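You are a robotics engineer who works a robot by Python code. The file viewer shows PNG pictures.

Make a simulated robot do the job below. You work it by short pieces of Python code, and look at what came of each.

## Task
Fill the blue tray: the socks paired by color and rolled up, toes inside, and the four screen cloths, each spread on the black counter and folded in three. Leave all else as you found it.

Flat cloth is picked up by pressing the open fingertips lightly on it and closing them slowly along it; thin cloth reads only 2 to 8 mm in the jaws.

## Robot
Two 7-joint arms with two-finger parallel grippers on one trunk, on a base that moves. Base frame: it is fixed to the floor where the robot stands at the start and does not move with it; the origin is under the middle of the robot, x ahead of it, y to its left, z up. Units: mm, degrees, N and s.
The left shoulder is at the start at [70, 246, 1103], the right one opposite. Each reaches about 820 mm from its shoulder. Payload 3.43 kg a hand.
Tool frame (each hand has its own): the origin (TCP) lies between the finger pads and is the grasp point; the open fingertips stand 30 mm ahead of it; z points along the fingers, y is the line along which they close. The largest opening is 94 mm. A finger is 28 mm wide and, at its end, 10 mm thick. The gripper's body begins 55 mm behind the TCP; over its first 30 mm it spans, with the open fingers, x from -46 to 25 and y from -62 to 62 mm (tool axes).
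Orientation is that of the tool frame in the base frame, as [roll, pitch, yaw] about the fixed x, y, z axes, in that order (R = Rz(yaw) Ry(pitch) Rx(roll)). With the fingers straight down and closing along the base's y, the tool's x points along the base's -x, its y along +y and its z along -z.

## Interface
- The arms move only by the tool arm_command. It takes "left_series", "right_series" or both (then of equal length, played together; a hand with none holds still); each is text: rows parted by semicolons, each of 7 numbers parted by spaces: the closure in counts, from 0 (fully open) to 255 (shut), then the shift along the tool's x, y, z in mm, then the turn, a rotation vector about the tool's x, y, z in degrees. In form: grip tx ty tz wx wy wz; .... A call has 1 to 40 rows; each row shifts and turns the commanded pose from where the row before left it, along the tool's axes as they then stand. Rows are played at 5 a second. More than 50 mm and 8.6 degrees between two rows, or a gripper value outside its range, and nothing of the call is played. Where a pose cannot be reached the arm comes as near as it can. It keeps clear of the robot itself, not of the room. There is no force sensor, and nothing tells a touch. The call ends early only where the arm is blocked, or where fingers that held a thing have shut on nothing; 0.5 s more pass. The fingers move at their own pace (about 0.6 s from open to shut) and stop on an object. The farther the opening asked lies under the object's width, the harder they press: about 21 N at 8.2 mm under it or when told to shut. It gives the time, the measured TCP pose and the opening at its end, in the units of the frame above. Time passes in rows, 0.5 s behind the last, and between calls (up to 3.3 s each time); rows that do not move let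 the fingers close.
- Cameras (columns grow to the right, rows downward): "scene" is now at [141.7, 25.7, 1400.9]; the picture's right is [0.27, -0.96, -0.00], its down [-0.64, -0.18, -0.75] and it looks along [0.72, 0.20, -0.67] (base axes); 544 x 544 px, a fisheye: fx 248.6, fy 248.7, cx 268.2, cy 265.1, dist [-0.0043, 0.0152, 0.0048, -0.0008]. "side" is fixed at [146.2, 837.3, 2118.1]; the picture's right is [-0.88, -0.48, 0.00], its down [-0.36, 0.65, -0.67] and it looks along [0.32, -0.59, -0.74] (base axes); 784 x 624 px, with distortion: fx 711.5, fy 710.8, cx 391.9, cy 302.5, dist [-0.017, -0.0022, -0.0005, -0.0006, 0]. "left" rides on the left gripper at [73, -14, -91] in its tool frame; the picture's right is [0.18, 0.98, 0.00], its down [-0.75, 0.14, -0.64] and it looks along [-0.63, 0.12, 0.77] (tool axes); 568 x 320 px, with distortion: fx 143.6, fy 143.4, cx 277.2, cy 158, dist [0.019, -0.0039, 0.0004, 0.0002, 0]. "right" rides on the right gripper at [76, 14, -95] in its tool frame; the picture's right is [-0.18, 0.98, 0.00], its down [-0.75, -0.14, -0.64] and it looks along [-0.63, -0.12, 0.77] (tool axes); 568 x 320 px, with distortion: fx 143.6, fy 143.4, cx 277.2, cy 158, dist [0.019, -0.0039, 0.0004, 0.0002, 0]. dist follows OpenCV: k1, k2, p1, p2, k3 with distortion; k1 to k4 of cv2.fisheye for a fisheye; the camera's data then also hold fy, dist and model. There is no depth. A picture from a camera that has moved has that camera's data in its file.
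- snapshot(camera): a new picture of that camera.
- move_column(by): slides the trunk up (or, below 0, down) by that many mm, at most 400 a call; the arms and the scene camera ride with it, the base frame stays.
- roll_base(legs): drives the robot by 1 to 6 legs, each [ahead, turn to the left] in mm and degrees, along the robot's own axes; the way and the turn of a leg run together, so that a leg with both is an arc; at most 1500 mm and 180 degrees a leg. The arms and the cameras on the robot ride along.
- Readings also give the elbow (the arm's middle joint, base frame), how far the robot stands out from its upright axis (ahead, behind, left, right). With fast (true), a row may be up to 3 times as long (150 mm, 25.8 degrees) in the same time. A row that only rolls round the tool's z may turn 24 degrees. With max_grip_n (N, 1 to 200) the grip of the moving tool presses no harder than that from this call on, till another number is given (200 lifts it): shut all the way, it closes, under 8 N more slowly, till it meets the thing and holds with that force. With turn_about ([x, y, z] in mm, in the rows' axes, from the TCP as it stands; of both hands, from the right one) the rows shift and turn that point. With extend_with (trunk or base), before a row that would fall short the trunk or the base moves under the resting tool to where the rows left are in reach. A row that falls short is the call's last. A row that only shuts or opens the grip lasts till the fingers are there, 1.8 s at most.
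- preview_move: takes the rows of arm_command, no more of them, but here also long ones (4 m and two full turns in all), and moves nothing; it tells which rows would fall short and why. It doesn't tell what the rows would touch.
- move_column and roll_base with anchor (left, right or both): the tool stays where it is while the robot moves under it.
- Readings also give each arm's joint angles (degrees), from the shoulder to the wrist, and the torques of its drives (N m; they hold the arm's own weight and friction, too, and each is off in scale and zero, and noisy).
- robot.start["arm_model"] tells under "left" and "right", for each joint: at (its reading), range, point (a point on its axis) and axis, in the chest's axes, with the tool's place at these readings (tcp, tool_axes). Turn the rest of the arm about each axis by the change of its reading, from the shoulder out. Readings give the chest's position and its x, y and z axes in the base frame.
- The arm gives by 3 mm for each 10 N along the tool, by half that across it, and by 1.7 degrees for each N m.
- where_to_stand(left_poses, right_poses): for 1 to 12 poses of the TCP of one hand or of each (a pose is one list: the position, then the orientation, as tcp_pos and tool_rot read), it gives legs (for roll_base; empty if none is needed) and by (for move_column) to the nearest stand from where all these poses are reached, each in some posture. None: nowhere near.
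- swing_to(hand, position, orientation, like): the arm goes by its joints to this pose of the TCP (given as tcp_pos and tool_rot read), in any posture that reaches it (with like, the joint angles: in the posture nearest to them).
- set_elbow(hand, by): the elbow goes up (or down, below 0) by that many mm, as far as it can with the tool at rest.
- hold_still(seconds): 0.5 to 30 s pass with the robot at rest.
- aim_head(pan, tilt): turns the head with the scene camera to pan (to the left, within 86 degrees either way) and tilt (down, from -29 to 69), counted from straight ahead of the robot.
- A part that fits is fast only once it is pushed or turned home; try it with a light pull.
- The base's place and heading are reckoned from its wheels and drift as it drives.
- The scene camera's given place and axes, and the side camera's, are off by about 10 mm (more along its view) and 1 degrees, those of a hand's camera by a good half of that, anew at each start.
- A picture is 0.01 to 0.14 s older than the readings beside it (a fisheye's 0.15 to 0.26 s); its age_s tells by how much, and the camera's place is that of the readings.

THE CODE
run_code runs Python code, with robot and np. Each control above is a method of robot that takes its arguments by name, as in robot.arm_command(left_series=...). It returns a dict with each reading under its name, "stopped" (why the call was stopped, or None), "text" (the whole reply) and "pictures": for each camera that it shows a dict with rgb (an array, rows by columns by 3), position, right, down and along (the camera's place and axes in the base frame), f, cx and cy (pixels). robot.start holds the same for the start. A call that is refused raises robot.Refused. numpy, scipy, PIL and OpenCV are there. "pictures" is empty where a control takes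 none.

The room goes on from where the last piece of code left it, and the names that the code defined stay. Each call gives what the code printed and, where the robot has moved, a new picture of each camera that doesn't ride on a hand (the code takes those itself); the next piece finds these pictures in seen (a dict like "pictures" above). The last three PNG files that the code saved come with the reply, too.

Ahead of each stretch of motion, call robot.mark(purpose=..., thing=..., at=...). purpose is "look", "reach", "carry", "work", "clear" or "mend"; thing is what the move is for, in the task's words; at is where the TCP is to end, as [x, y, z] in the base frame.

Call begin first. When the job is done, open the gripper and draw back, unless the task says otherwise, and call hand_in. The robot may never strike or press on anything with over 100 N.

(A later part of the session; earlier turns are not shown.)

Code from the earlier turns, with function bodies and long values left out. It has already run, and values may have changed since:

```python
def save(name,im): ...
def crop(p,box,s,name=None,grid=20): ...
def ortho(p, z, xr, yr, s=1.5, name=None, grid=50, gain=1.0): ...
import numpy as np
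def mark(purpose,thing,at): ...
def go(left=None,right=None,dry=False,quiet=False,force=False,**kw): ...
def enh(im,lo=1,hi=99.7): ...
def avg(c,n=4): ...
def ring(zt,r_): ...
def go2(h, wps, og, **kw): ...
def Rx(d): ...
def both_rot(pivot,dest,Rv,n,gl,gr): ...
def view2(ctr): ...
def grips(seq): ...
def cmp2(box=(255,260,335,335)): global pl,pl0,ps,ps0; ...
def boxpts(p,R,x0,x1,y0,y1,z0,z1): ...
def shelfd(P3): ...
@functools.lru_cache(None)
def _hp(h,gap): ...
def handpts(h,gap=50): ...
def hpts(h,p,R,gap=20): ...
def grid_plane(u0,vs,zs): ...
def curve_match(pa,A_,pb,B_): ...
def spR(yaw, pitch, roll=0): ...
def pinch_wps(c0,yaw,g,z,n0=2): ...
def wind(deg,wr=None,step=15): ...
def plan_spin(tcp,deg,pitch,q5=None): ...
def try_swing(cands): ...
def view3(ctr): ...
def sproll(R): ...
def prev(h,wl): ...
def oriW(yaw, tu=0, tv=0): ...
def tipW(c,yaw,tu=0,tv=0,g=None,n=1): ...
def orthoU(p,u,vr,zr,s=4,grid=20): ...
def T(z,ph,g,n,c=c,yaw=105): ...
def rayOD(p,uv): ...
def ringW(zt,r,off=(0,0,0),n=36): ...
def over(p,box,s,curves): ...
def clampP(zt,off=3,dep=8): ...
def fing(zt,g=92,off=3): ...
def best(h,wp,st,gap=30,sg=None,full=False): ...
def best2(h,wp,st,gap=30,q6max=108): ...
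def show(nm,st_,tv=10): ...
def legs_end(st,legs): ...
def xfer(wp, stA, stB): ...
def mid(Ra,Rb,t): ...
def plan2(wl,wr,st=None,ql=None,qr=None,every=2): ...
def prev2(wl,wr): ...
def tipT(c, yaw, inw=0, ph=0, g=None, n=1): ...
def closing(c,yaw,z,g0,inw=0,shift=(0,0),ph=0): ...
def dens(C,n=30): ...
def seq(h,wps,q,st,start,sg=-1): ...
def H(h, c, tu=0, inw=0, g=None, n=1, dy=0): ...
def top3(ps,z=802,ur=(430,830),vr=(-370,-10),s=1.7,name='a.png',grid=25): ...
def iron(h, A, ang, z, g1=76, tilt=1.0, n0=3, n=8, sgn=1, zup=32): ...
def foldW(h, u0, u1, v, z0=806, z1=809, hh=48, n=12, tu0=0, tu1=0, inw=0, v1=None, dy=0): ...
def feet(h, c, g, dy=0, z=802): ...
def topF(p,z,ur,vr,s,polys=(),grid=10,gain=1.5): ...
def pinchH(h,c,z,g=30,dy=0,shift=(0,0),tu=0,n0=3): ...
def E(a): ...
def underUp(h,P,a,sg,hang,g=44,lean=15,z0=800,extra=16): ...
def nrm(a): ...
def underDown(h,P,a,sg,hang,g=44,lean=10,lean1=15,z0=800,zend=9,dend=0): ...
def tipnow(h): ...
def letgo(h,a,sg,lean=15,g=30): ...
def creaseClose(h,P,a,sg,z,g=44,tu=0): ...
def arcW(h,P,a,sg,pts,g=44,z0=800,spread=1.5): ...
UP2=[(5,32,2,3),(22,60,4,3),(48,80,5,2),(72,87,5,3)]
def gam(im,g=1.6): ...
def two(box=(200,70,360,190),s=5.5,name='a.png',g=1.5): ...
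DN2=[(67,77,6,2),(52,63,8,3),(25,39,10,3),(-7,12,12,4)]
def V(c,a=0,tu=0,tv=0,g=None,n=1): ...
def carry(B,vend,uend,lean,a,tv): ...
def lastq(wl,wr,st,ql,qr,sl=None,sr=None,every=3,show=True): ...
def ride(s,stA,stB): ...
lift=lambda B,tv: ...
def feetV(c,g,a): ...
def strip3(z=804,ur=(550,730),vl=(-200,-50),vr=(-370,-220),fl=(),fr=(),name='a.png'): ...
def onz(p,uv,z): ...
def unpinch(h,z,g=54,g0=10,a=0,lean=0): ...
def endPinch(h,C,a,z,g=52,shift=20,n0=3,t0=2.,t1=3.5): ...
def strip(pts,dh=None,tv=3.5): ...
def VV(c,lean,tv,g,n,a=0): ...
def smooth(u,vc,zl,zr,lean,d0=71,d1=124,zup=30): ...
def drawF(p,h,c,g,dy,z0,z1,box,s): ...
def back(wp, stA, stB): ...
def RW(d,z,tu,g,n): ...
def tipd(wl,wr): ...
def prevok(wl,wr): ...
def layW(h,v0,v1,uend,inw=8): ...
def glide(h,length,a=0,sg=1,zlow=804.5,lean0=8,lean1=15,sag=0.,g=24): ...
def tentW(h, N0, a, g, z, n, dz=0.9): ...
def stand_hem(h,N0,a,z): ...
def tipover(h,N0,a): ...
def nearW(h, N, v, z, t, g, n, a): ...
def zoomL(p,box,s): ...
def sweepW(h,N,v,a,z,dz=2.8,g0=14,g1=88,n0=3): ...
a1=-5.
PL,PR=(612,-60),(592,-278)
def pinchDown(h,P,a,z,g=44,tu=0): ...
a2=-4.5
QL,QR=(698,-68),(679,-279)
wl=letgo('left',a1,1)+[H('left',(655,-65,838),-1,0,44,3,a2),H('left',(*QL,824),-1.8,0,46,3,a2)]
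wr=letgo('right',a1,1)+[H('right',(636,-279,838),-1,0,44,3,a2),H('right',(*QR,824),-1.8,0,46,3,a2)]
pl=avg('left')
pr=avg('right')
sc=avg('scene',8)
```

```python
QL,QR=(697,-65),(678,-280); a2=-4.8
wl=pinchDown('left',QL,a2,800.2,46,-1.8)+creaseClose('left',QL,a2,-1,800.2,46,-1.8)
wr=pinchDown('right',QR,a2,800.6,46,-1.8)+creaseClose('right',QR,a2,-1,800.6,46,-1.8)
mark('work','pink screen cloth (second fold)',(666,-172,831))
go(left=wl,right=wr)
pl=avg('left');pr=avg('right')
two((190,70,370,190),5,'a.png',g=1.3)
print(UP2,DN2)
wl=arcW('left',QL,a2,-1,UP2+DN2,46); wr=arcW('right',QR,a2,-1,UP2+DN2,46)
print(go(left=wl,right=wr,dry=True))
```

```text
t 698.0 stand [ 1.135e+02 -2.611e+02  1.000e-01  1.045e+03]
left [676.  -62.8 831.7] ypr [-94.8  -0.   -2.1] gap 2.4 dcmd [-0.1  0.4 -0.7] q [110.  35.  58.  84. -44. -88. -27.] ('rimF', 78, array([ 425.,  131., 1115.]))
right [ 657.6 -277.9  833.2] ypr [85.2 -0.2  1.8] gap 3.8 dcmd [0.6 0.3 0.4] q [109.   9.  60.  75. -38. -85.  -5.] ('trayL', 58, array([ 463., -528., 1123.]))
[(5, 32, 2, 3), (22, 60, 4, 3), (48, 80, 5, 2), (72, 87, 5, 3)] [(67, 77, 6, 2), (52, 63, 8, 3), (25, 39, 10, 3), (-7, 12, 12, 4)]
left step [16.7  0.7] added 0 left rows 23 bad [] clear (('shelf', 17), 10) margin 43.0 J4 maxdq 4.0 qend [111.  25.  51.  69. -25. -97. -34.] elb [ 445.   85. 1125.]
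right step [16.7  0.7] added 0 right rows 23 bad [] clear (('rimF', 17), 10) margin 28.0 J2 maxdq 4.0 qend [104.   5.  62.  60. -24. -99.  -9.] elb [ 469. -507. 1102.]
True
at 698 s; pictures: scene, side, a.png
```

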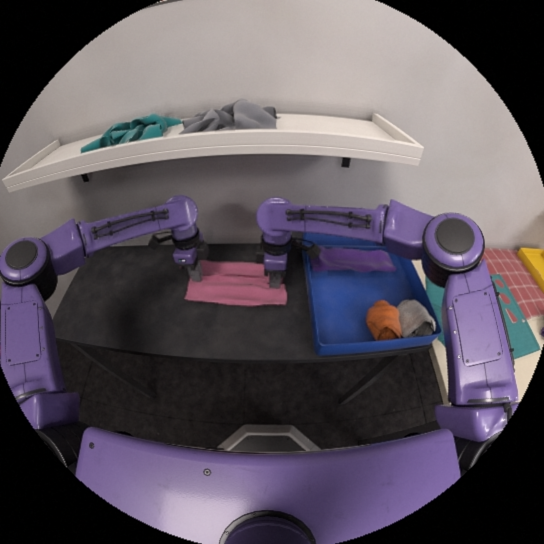

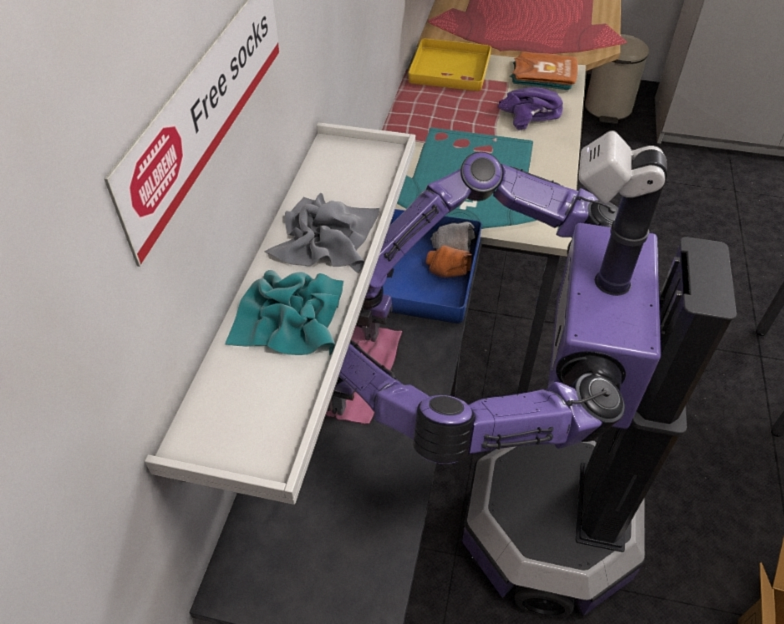

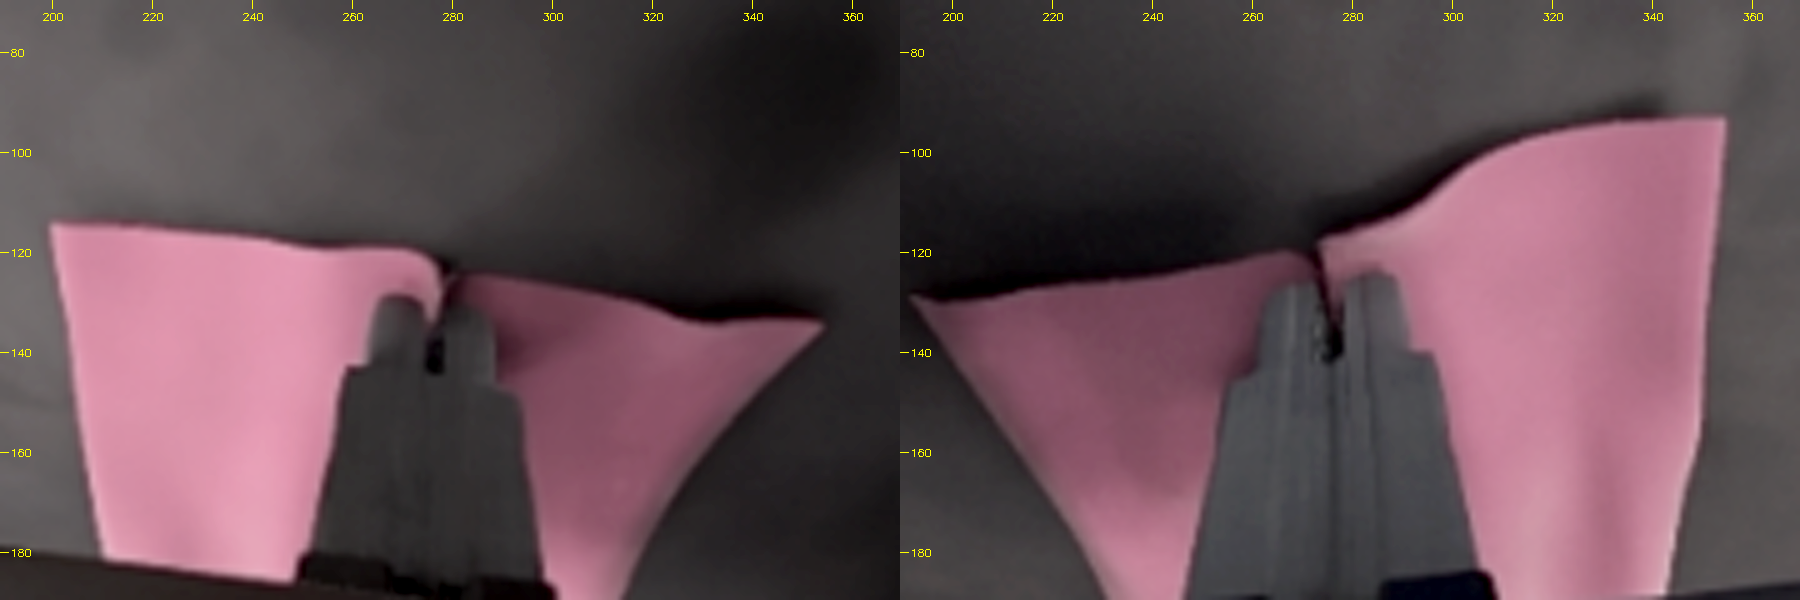

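```python
go(left=arcW('left',QL,a2,-1,UP2,46),right=arcW('right',QR,a2,-1,UP2,46))
pl=avg('left');pr=avg('right');sc=avg('scene',8)
two((170,30,390,200),4.2,'a.png',g=1.3)
save('b.png',np.hstack([topF(pl,801,(560,720),(-150,-10),5,gain=1.3),topF(pr,801,(560,720),(-330,-190),5,gain=1.3)]))
save('c.png',enh(crop(sc,(170,240,310,330),10),.5,99.9))
```

```text
t 700.7 stand [ 113.4 -261.     0.  1044.5]
left [606.2 -55.  915.9] ypr [-94.7   0.1  -5.1] gap 2.4 dcmd [ 0.1  0.9 -1. ] q [125.  44.  56. 100. -33. -99. -18.] ('shelf', 18, array([ 378.,  167., 1161.]))
right [ 587.6 -273.5  916.6] ypr [85.3  0.1  5.1] gap 3.8 dcmd [ 0.8  0.3 -0.3] q [122.  15.  63.  90. -27. -90.   4.] ('rimF', 17, array([ 435., -555., 1183.]))
at 702 s; pictures: scene, side, a.png, b.png, c.png
```

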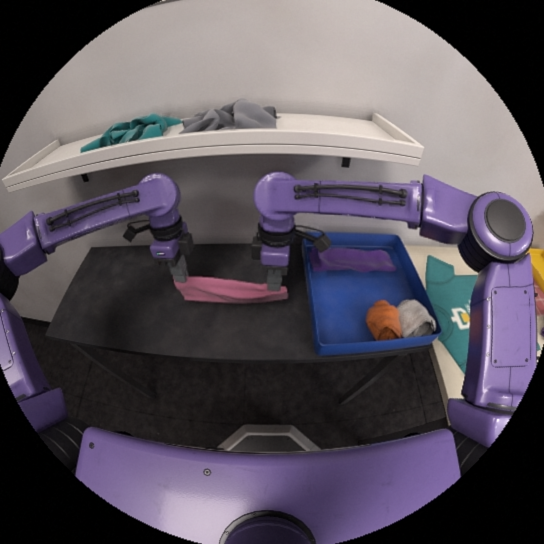

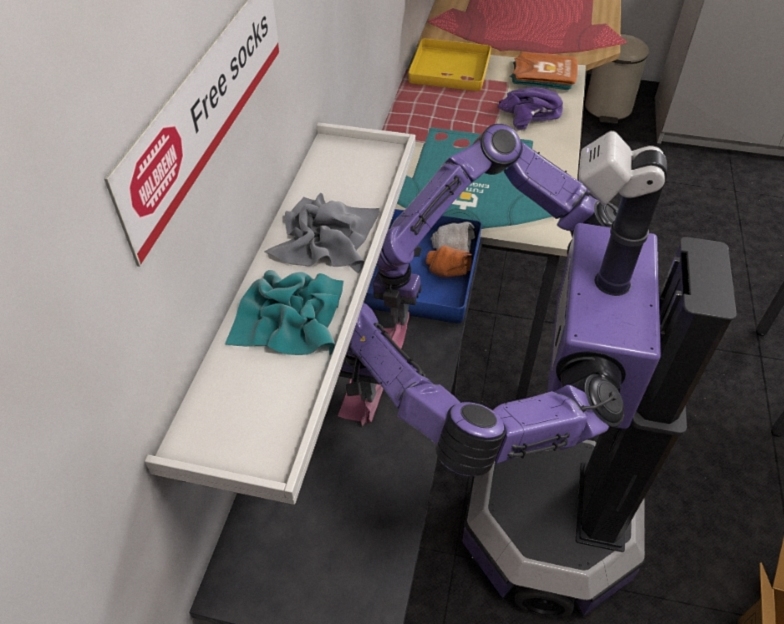

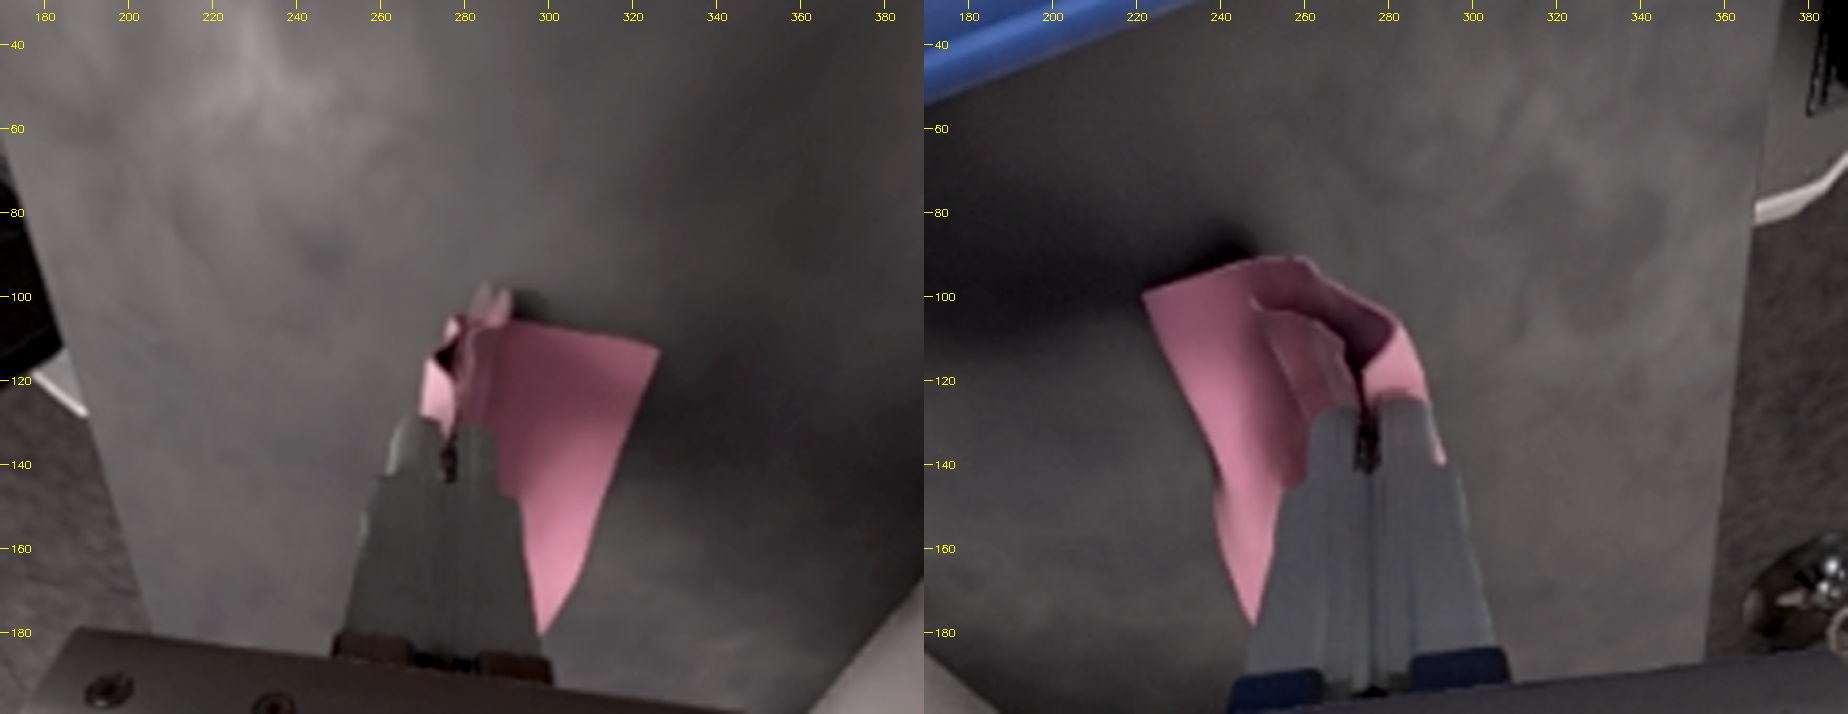

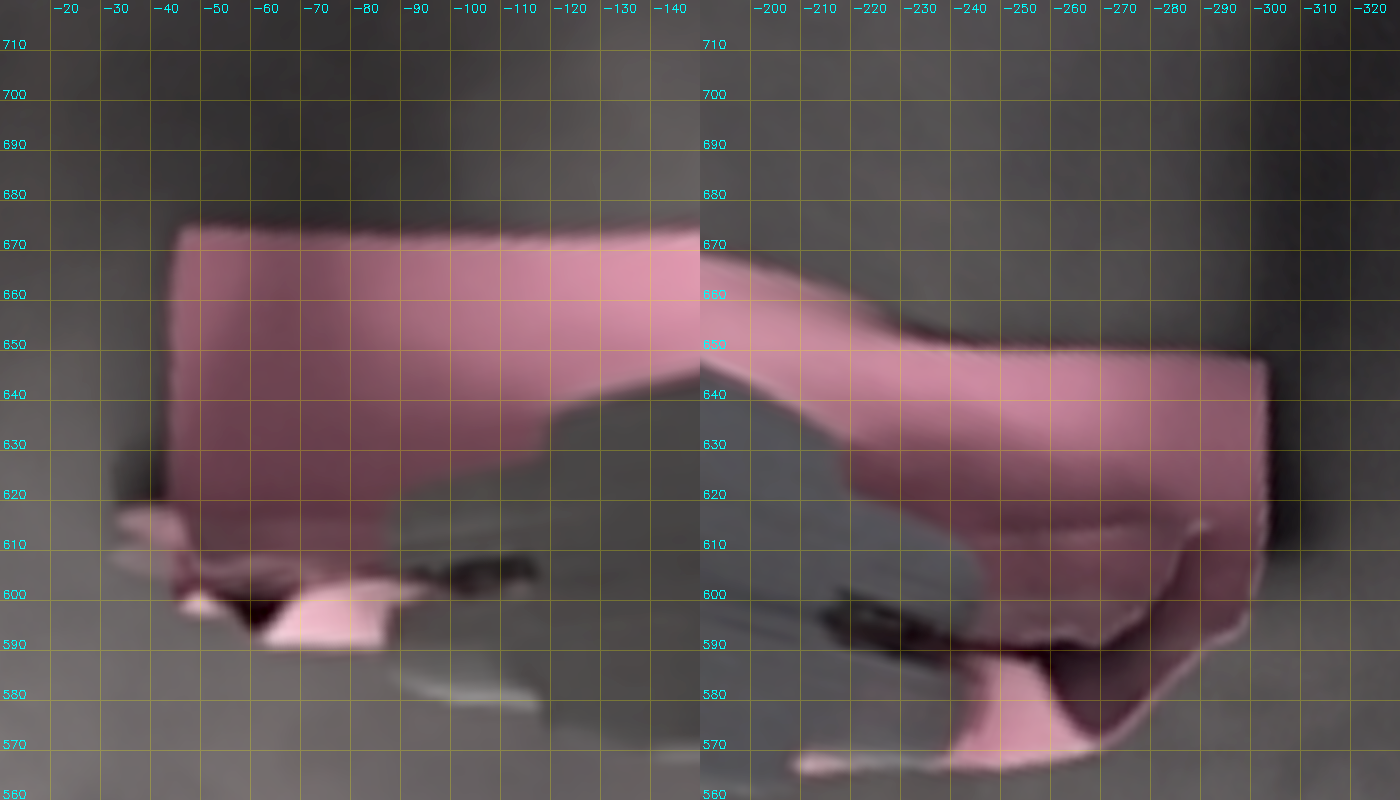

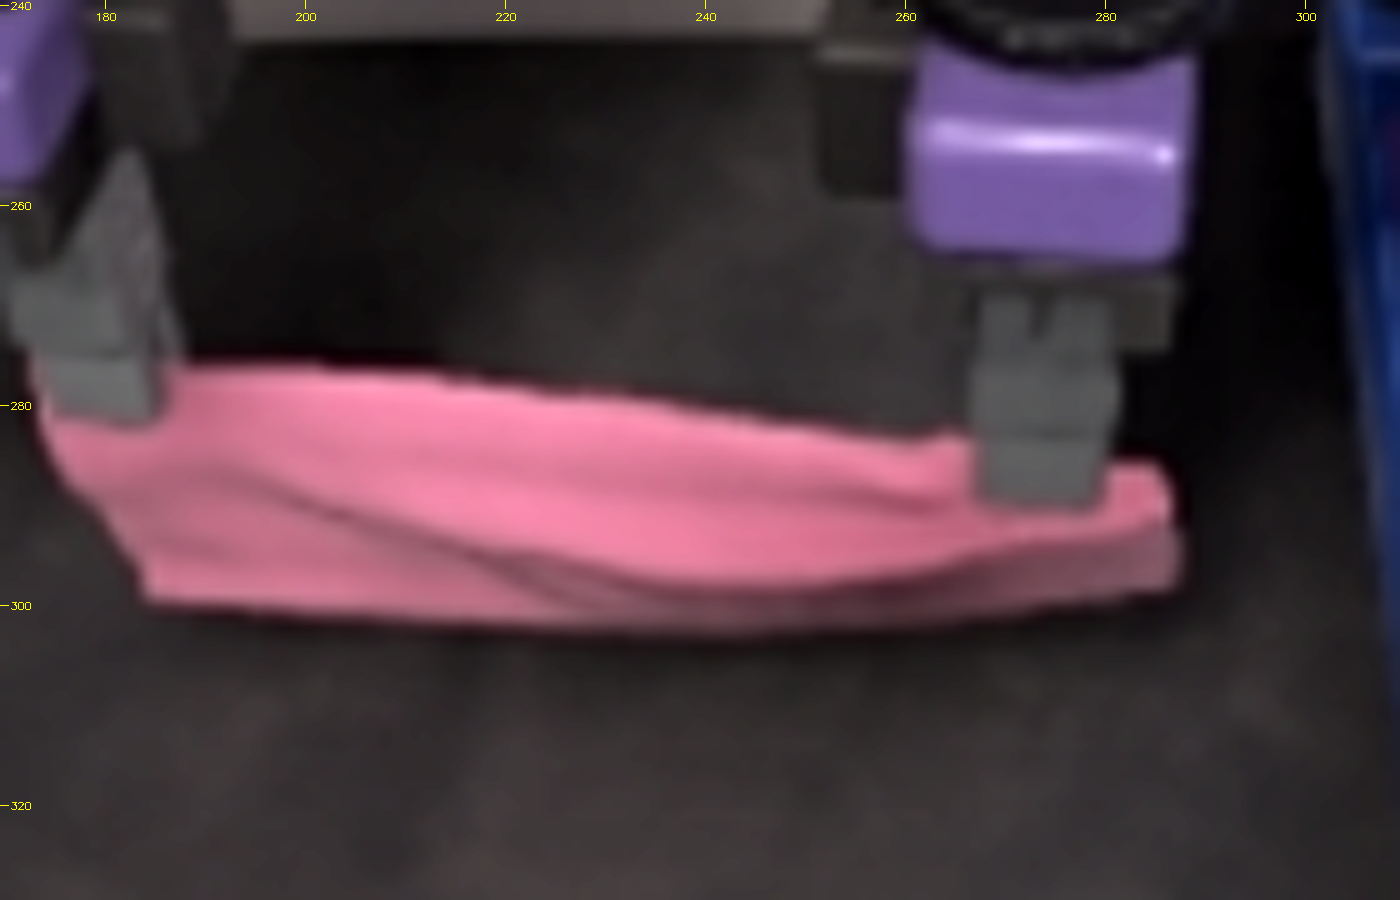

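```python
go(left=arcW('left',QL,a2,-1,DN2,46),right=arcW('right',QR,a2,-1,DN2,46))
pl=avg('left');pr=avg('right');sc=avg('scene',8)
two((170,60,390,200),4.2,'a.png',g=1.3)
save('b.png',np.hstack([topF(pl,804,(560,720),(-150,-10),5,gain=1.3),topF(pr,804,(560,720),(-330,-190),5,gain=1.3)]))
save('c.png',enh(crop(sc,(170,240,310,330),10),.5,99.9))
```

```text
t 705.2 stand [ 1.1340e+02 -2.6100e+02  1.0000e-01  1.0447e+03]
left [688.7 -61.8 840.5] ypr [-94.8  -0.1 -11.8] gap 2.4 dcmd [ 0.3  1.  -0.8] q [ 107.   27.   57.   70.  -29. -101.  -30.] ('wall', 44, array([ 444.,   96., 1110.]))
right [ 669.1 -280.   841. ] ypr [85.3  0.1 12. ] gap 3.5 dcmd [-0.   0.8 -0.3] q [105.   5.  61.  60. -23. -98. -10.] ('trayL', 54, array([ 468., -505., 1104.]))
at 705 s; pictures: scene, side, a.png, b.png, c.png
```

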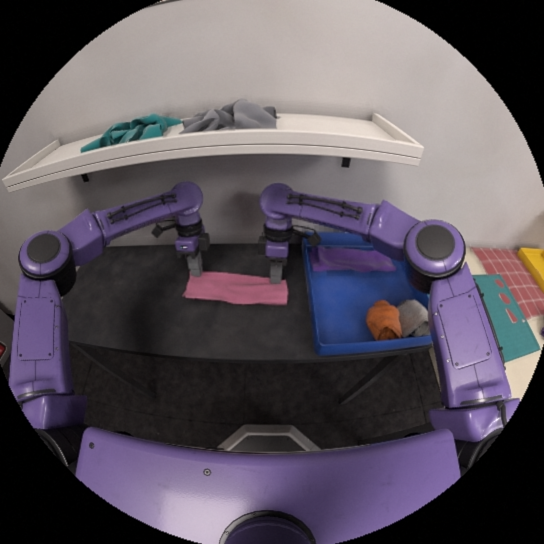

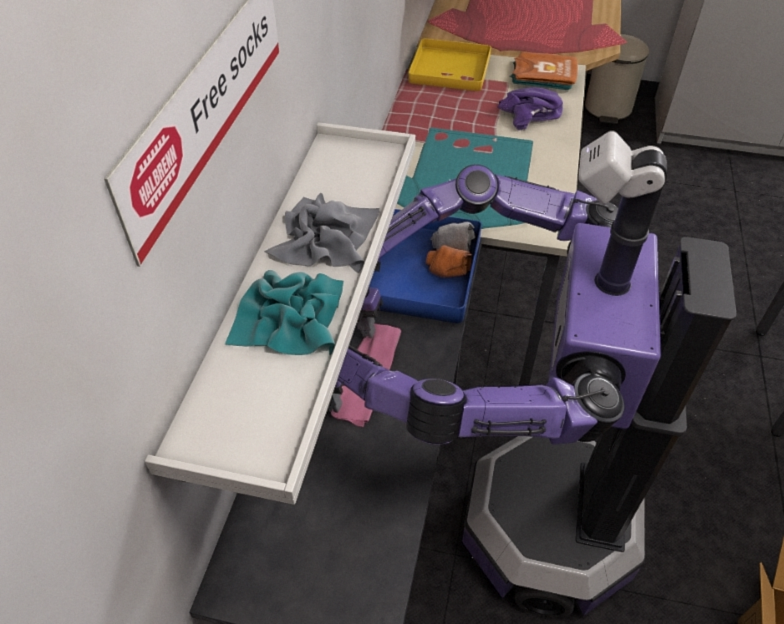

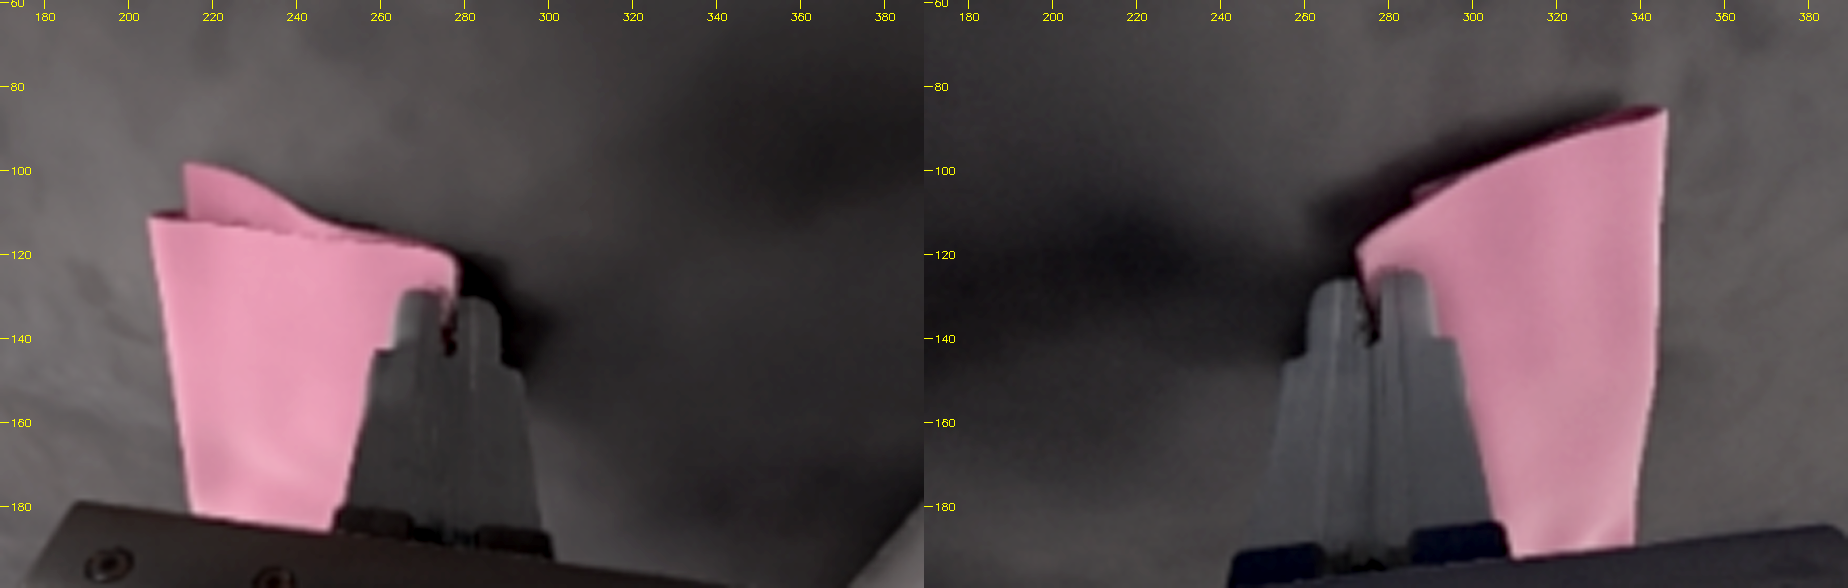

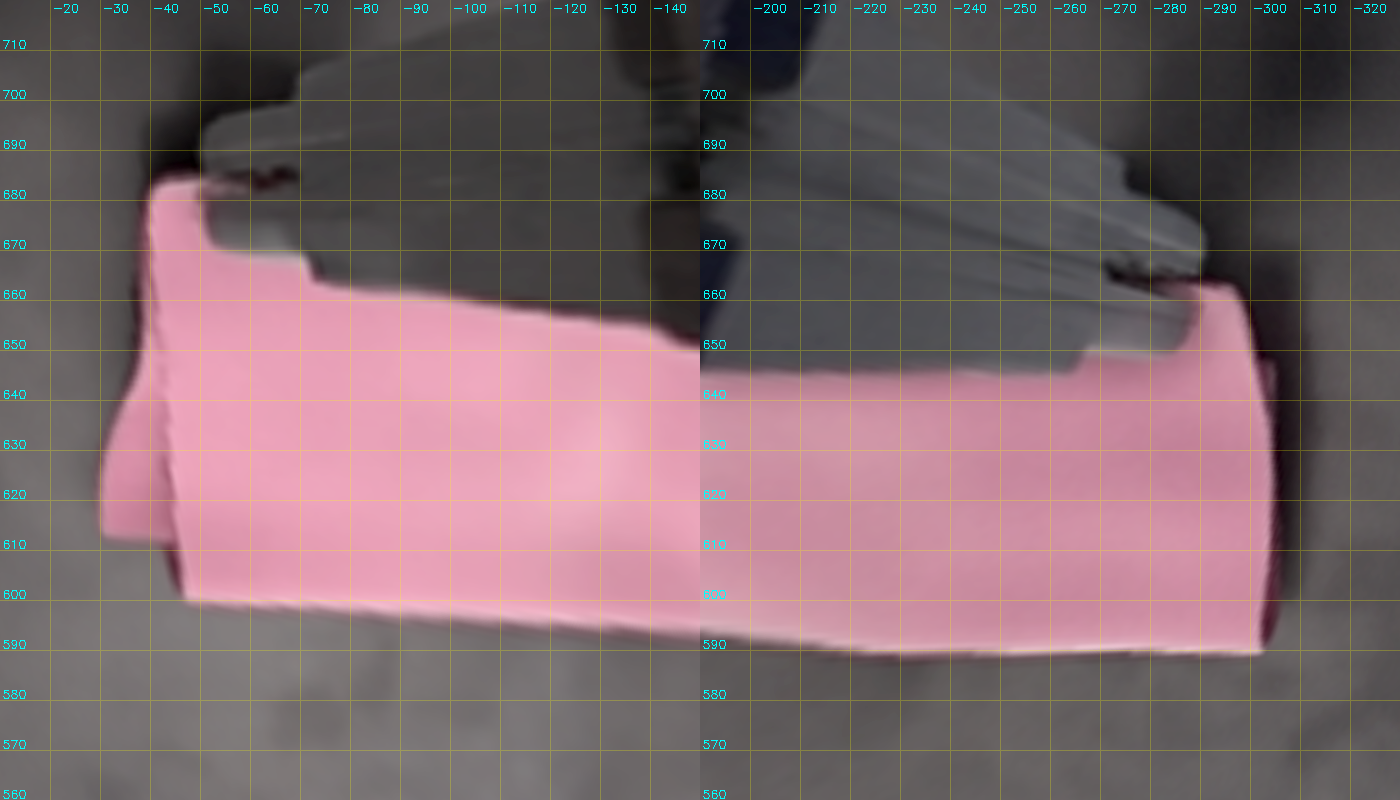

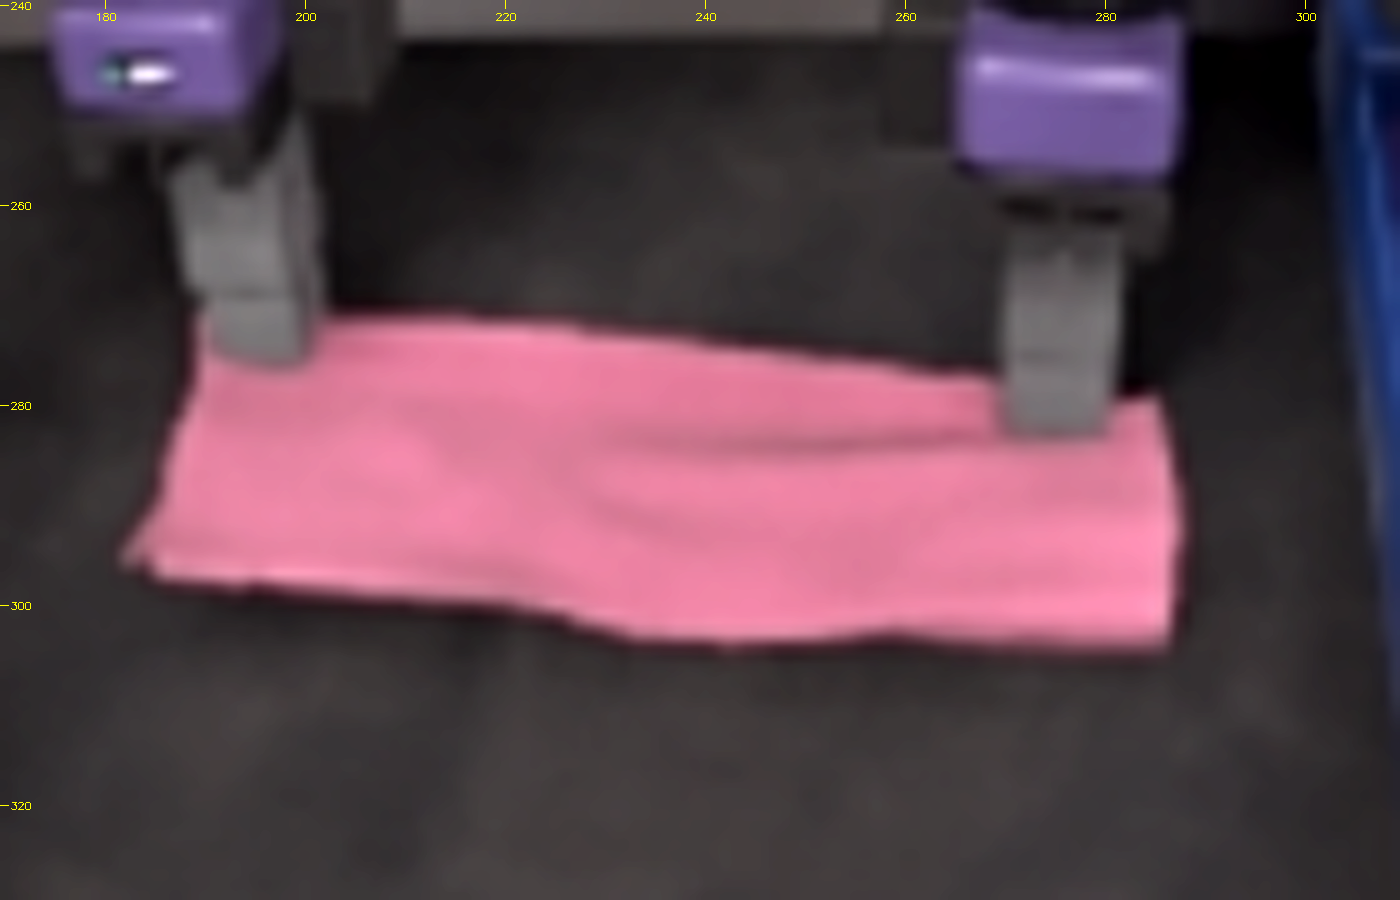

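```python
a3=-4.
wl=letgo('left',a2,-1,12)+[V((672,-62,846),-50,0,-1,48,4),V((650,-62,832),a3,0,-3,56,5)]
wr=letgo('right',a2,-1,12)+[V((652,-278,846),42,0,1,48,4),V((630,-279,832),a3,0,3,56,5)]
print(go(left=wl,right=wr,dry=True)); ok=prevok(wl,wr)
```

```text
left step [14.2  5.6] added 9 left rows 25 bad [] clear (('rimF', 33), 14) margin 41.0 J1 maxdq 5.0 qend [129.  31.  37.  94. -33. -72.  53.] elb [ 396.  121. 1189.]
right step [14.2  5.4] added 9 right rows 25 bad [] clear (('trayL', 34), 24) margin 27.0 J2 maxdq 5.0 qend [129.   4.  41.  86. -19. -66.  70.] elb [ 424. -505. 1208.]
True
every row is in reach
at 705 s; pictures: scene, side
```

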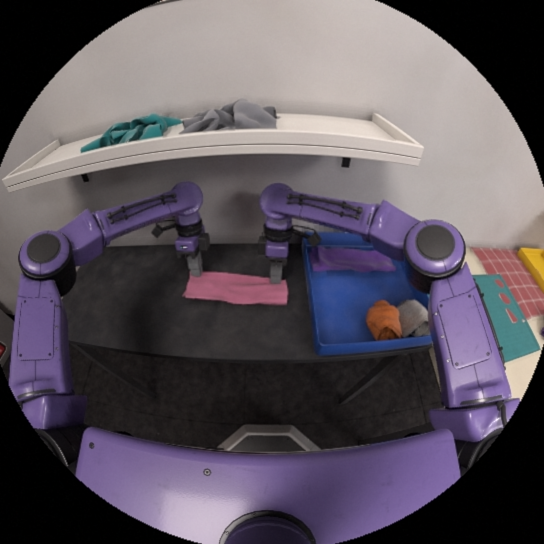

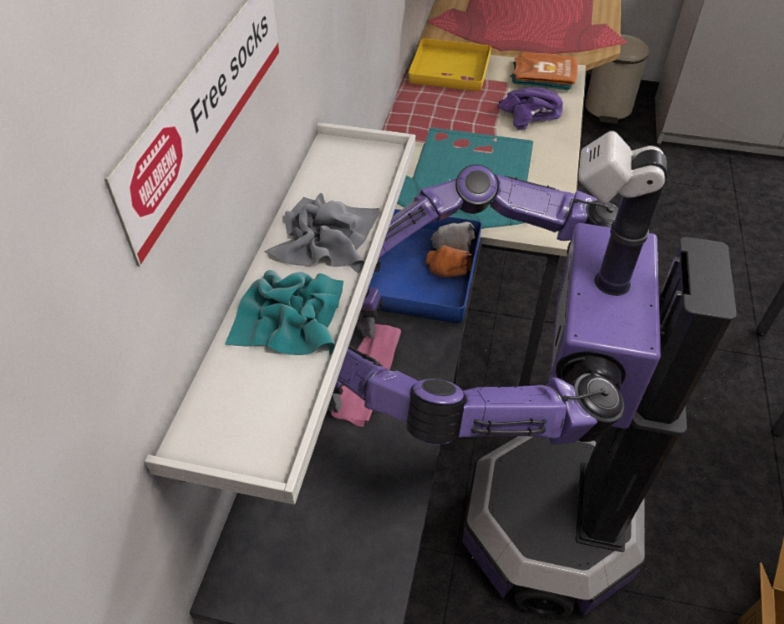

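```python
mark('reach','folded pink screen cloth',(640,-170,862))
go(left=wl,right=wr)
pl=avg('left');pr=avg('right');sc=avg('scene',8)
CL,CR=(650,-62),(630,-279)
strip3(804,(560,730),(-150,0),(-340,-190),feetV(CL,56,a3),feetV(CR,56,a3))
two((190,60,370,190),5,'b.png',g=1.3)
```

```text
t 711.3 stand [ 113.5 -261.     0.  1044.9]
left [650.7 -59.8 861. ] ypr [-4.1 -0.  -2.8] gap 56.7 dcmd [ 0.7  0.7 -1. ] q [128.  32.  39.  94. -34. -73.  54.] ('rimF', 49, array([ 398.,  125., 1184.]))
right [ 630.3 -280.3  861.5] ypr [-4.1 -0.2  2.8] gap 54.5 dcmd [ 0.3  0.3 -0.5] q [128.   4.  41.  86. -20. -66.  71.] ('trayL', 34, array([ 425., -505., 1207.]))
at 711 s; pictures: scene, side, a.png, b.png
```

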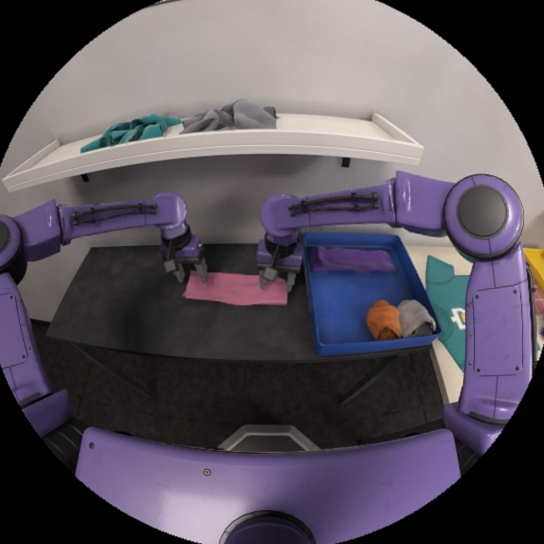

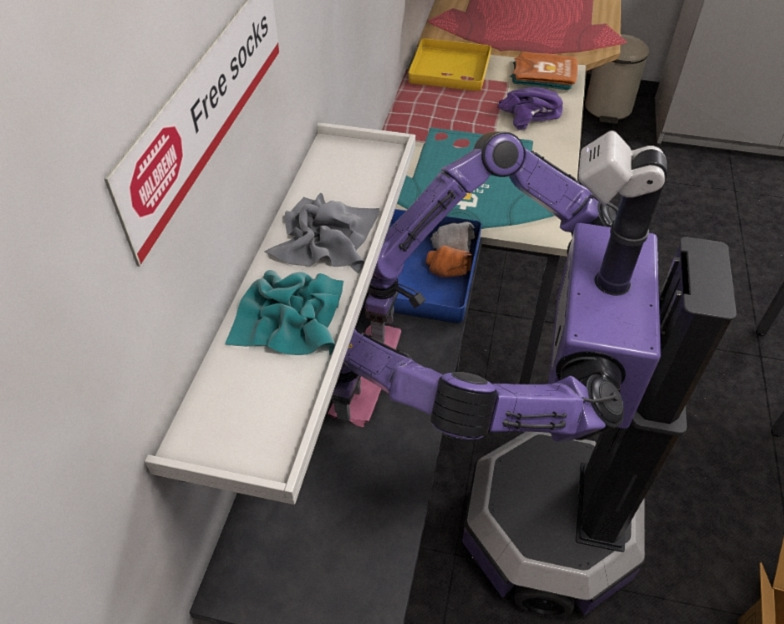

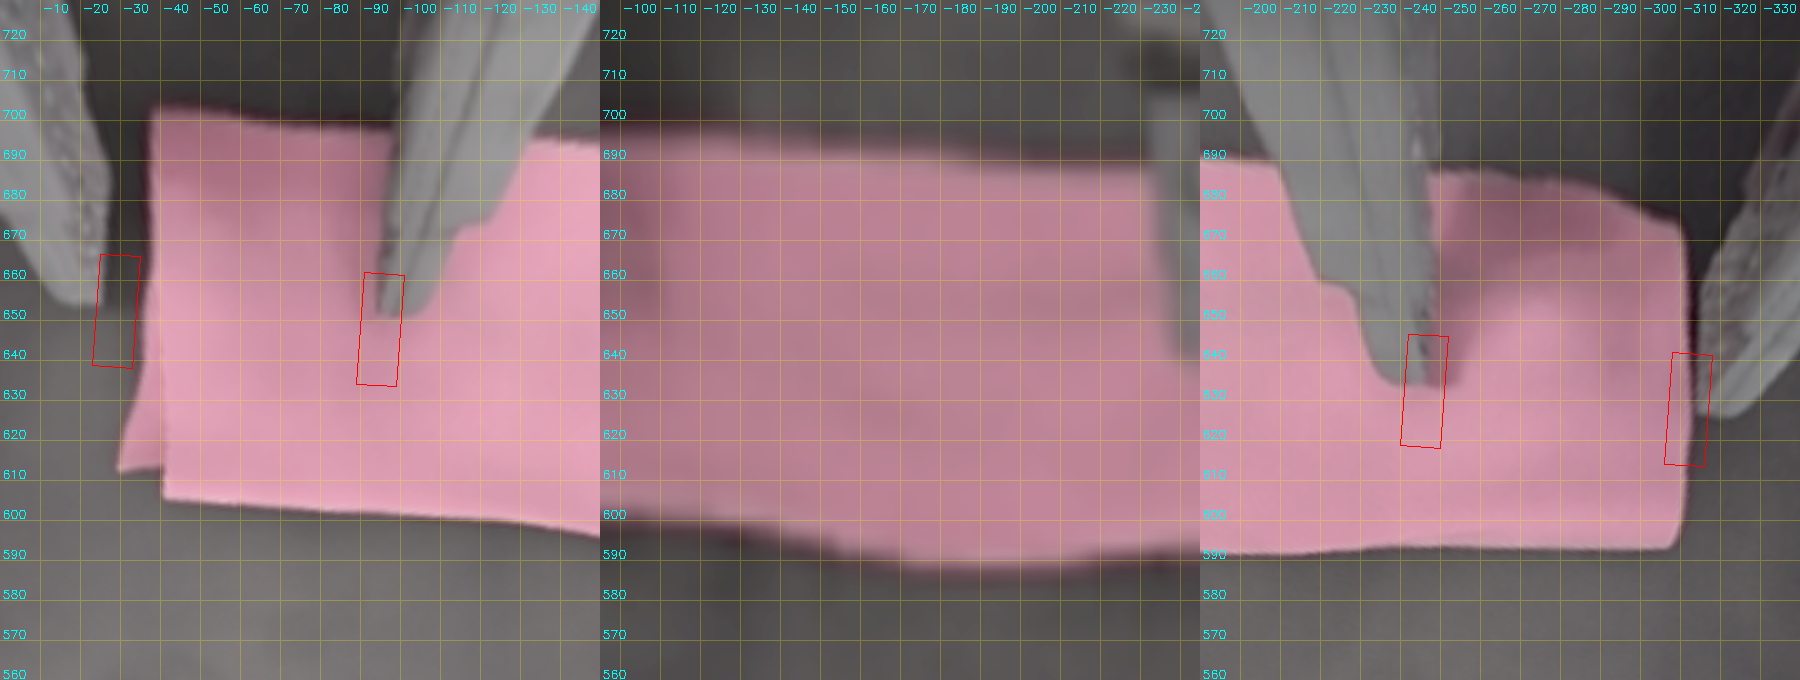

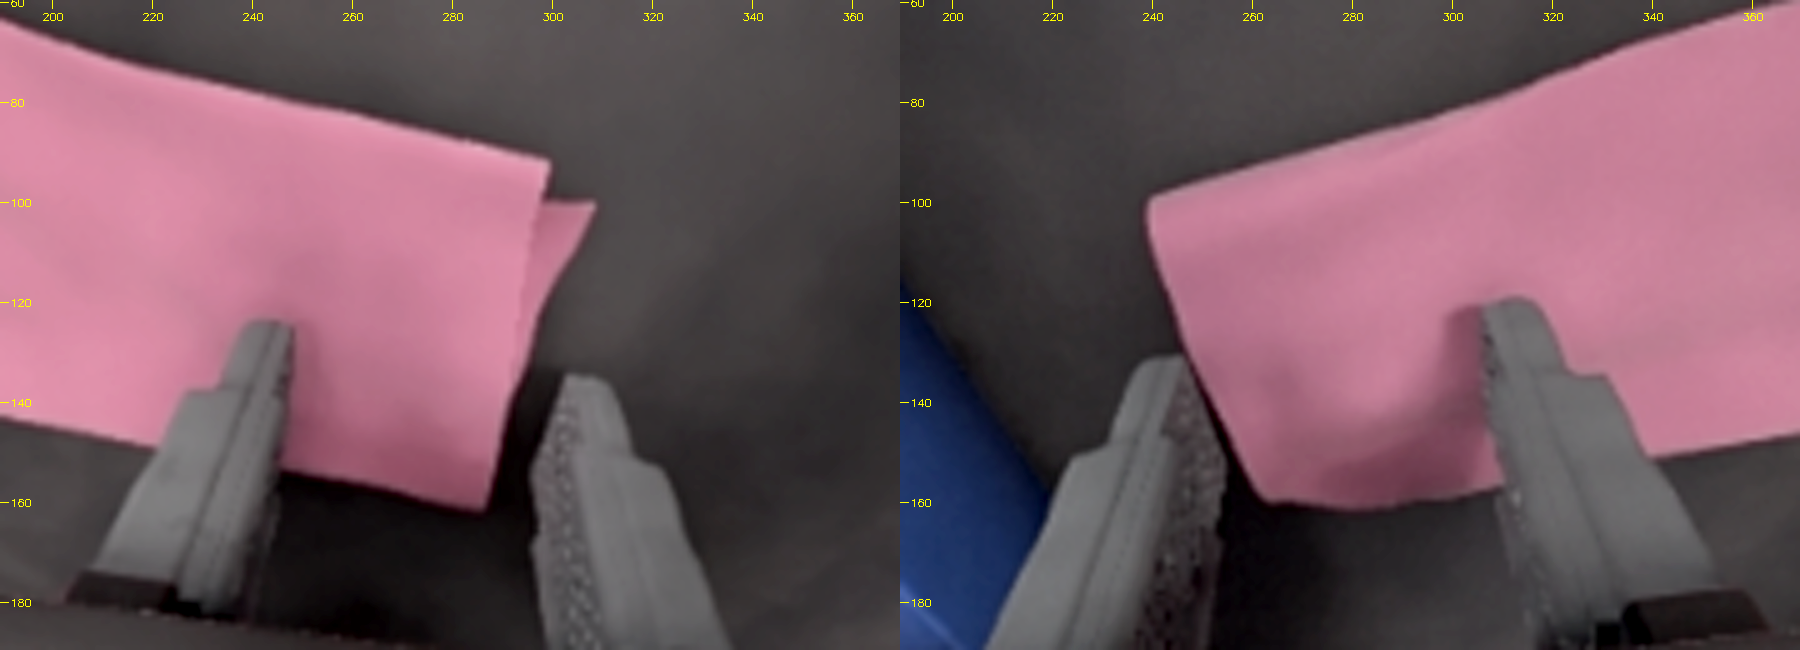

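```python
def plough(h,O,a,zc,g=54,dz=3.2,press=2.3,n0=2):
    # O: point of the outer finger's inner face; the inner finger stays put
    s=(-1 if h=='left' else 1); d=nrm(a)*s; I=np.array(O,float)+d*g
    def W(gg,up,n,gc=None):
        t=min(np.degrees(np.arcsin(dz/(gg+10))),6.); c=I-d*gg/2
        return V((*c,zc-press+up+(gg/2+5)*np.sin(np.radians(t))),a,0,s*t,gg if gc is None else gc,n)
    return [W(g,13,n0),W(g,0,3),W(g,0,1),W(36,0,4),W(18,.4,4),W(8,1.2,1,0),W(8,2.2,3,0)]
wl=plough('left',(649,-33),a3,799.4,55); wr=plough('right',(627,-311),a3,800.2,54)
print(go(left=wl,right=wr,dry=True))
go(left=wl,right=wr)
pl=avg('left');pr=avg('right');sc=avg('scene',8)
two((200,60,360,190),5.5,'b.png',g=1.3)
save('c.png',enh(crop(sc,(170,240,310,330),10),.5,99.9))
```

```text
left step [10.5  0.5] added 0 left rows 18 bad [] clear (('rimF', 55), 0) margin 42.0 J1 maxdq 2.0 qend [124.  32.  40.  95. -37. -67.  54.] elb [ 408.  123. 1169.]
right step [10.3  0.5] added 0 right rows 18 bad [] clear (('trayL', 26), 4) margin 25.0 J2 maxdq 2.0 qend [124.   2.  41.  85. -22. -60.  69.] elb [ 436. -499. 1190.]
True
t 715.2 stand [ 1.1260e+02 -2.6110e+02  1.0000e-01  1.0441e+03]
left [645.3 -79.5 831.3] ypr [-4.3  0.5 -5.6] gap 5.7 dcmd [-0.2  1.2  1.2] q [125.  31.  39.  95. -36. -66.  53.] ('rimF', 70, array([ 406.,  120., 1173.]))
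right [ 630.2 -264.4  832.8] ypr [-4.  -0.5  6.1] gap 4.3 dcmd [-0.3 -0.1  1.9] q [124.   3.  42.  85. -22. -61.  70.] ('trayL', 35, array([ 436., -502., 1188.]))
at 715 s; pictures: scene, side, b.png, c.png
```

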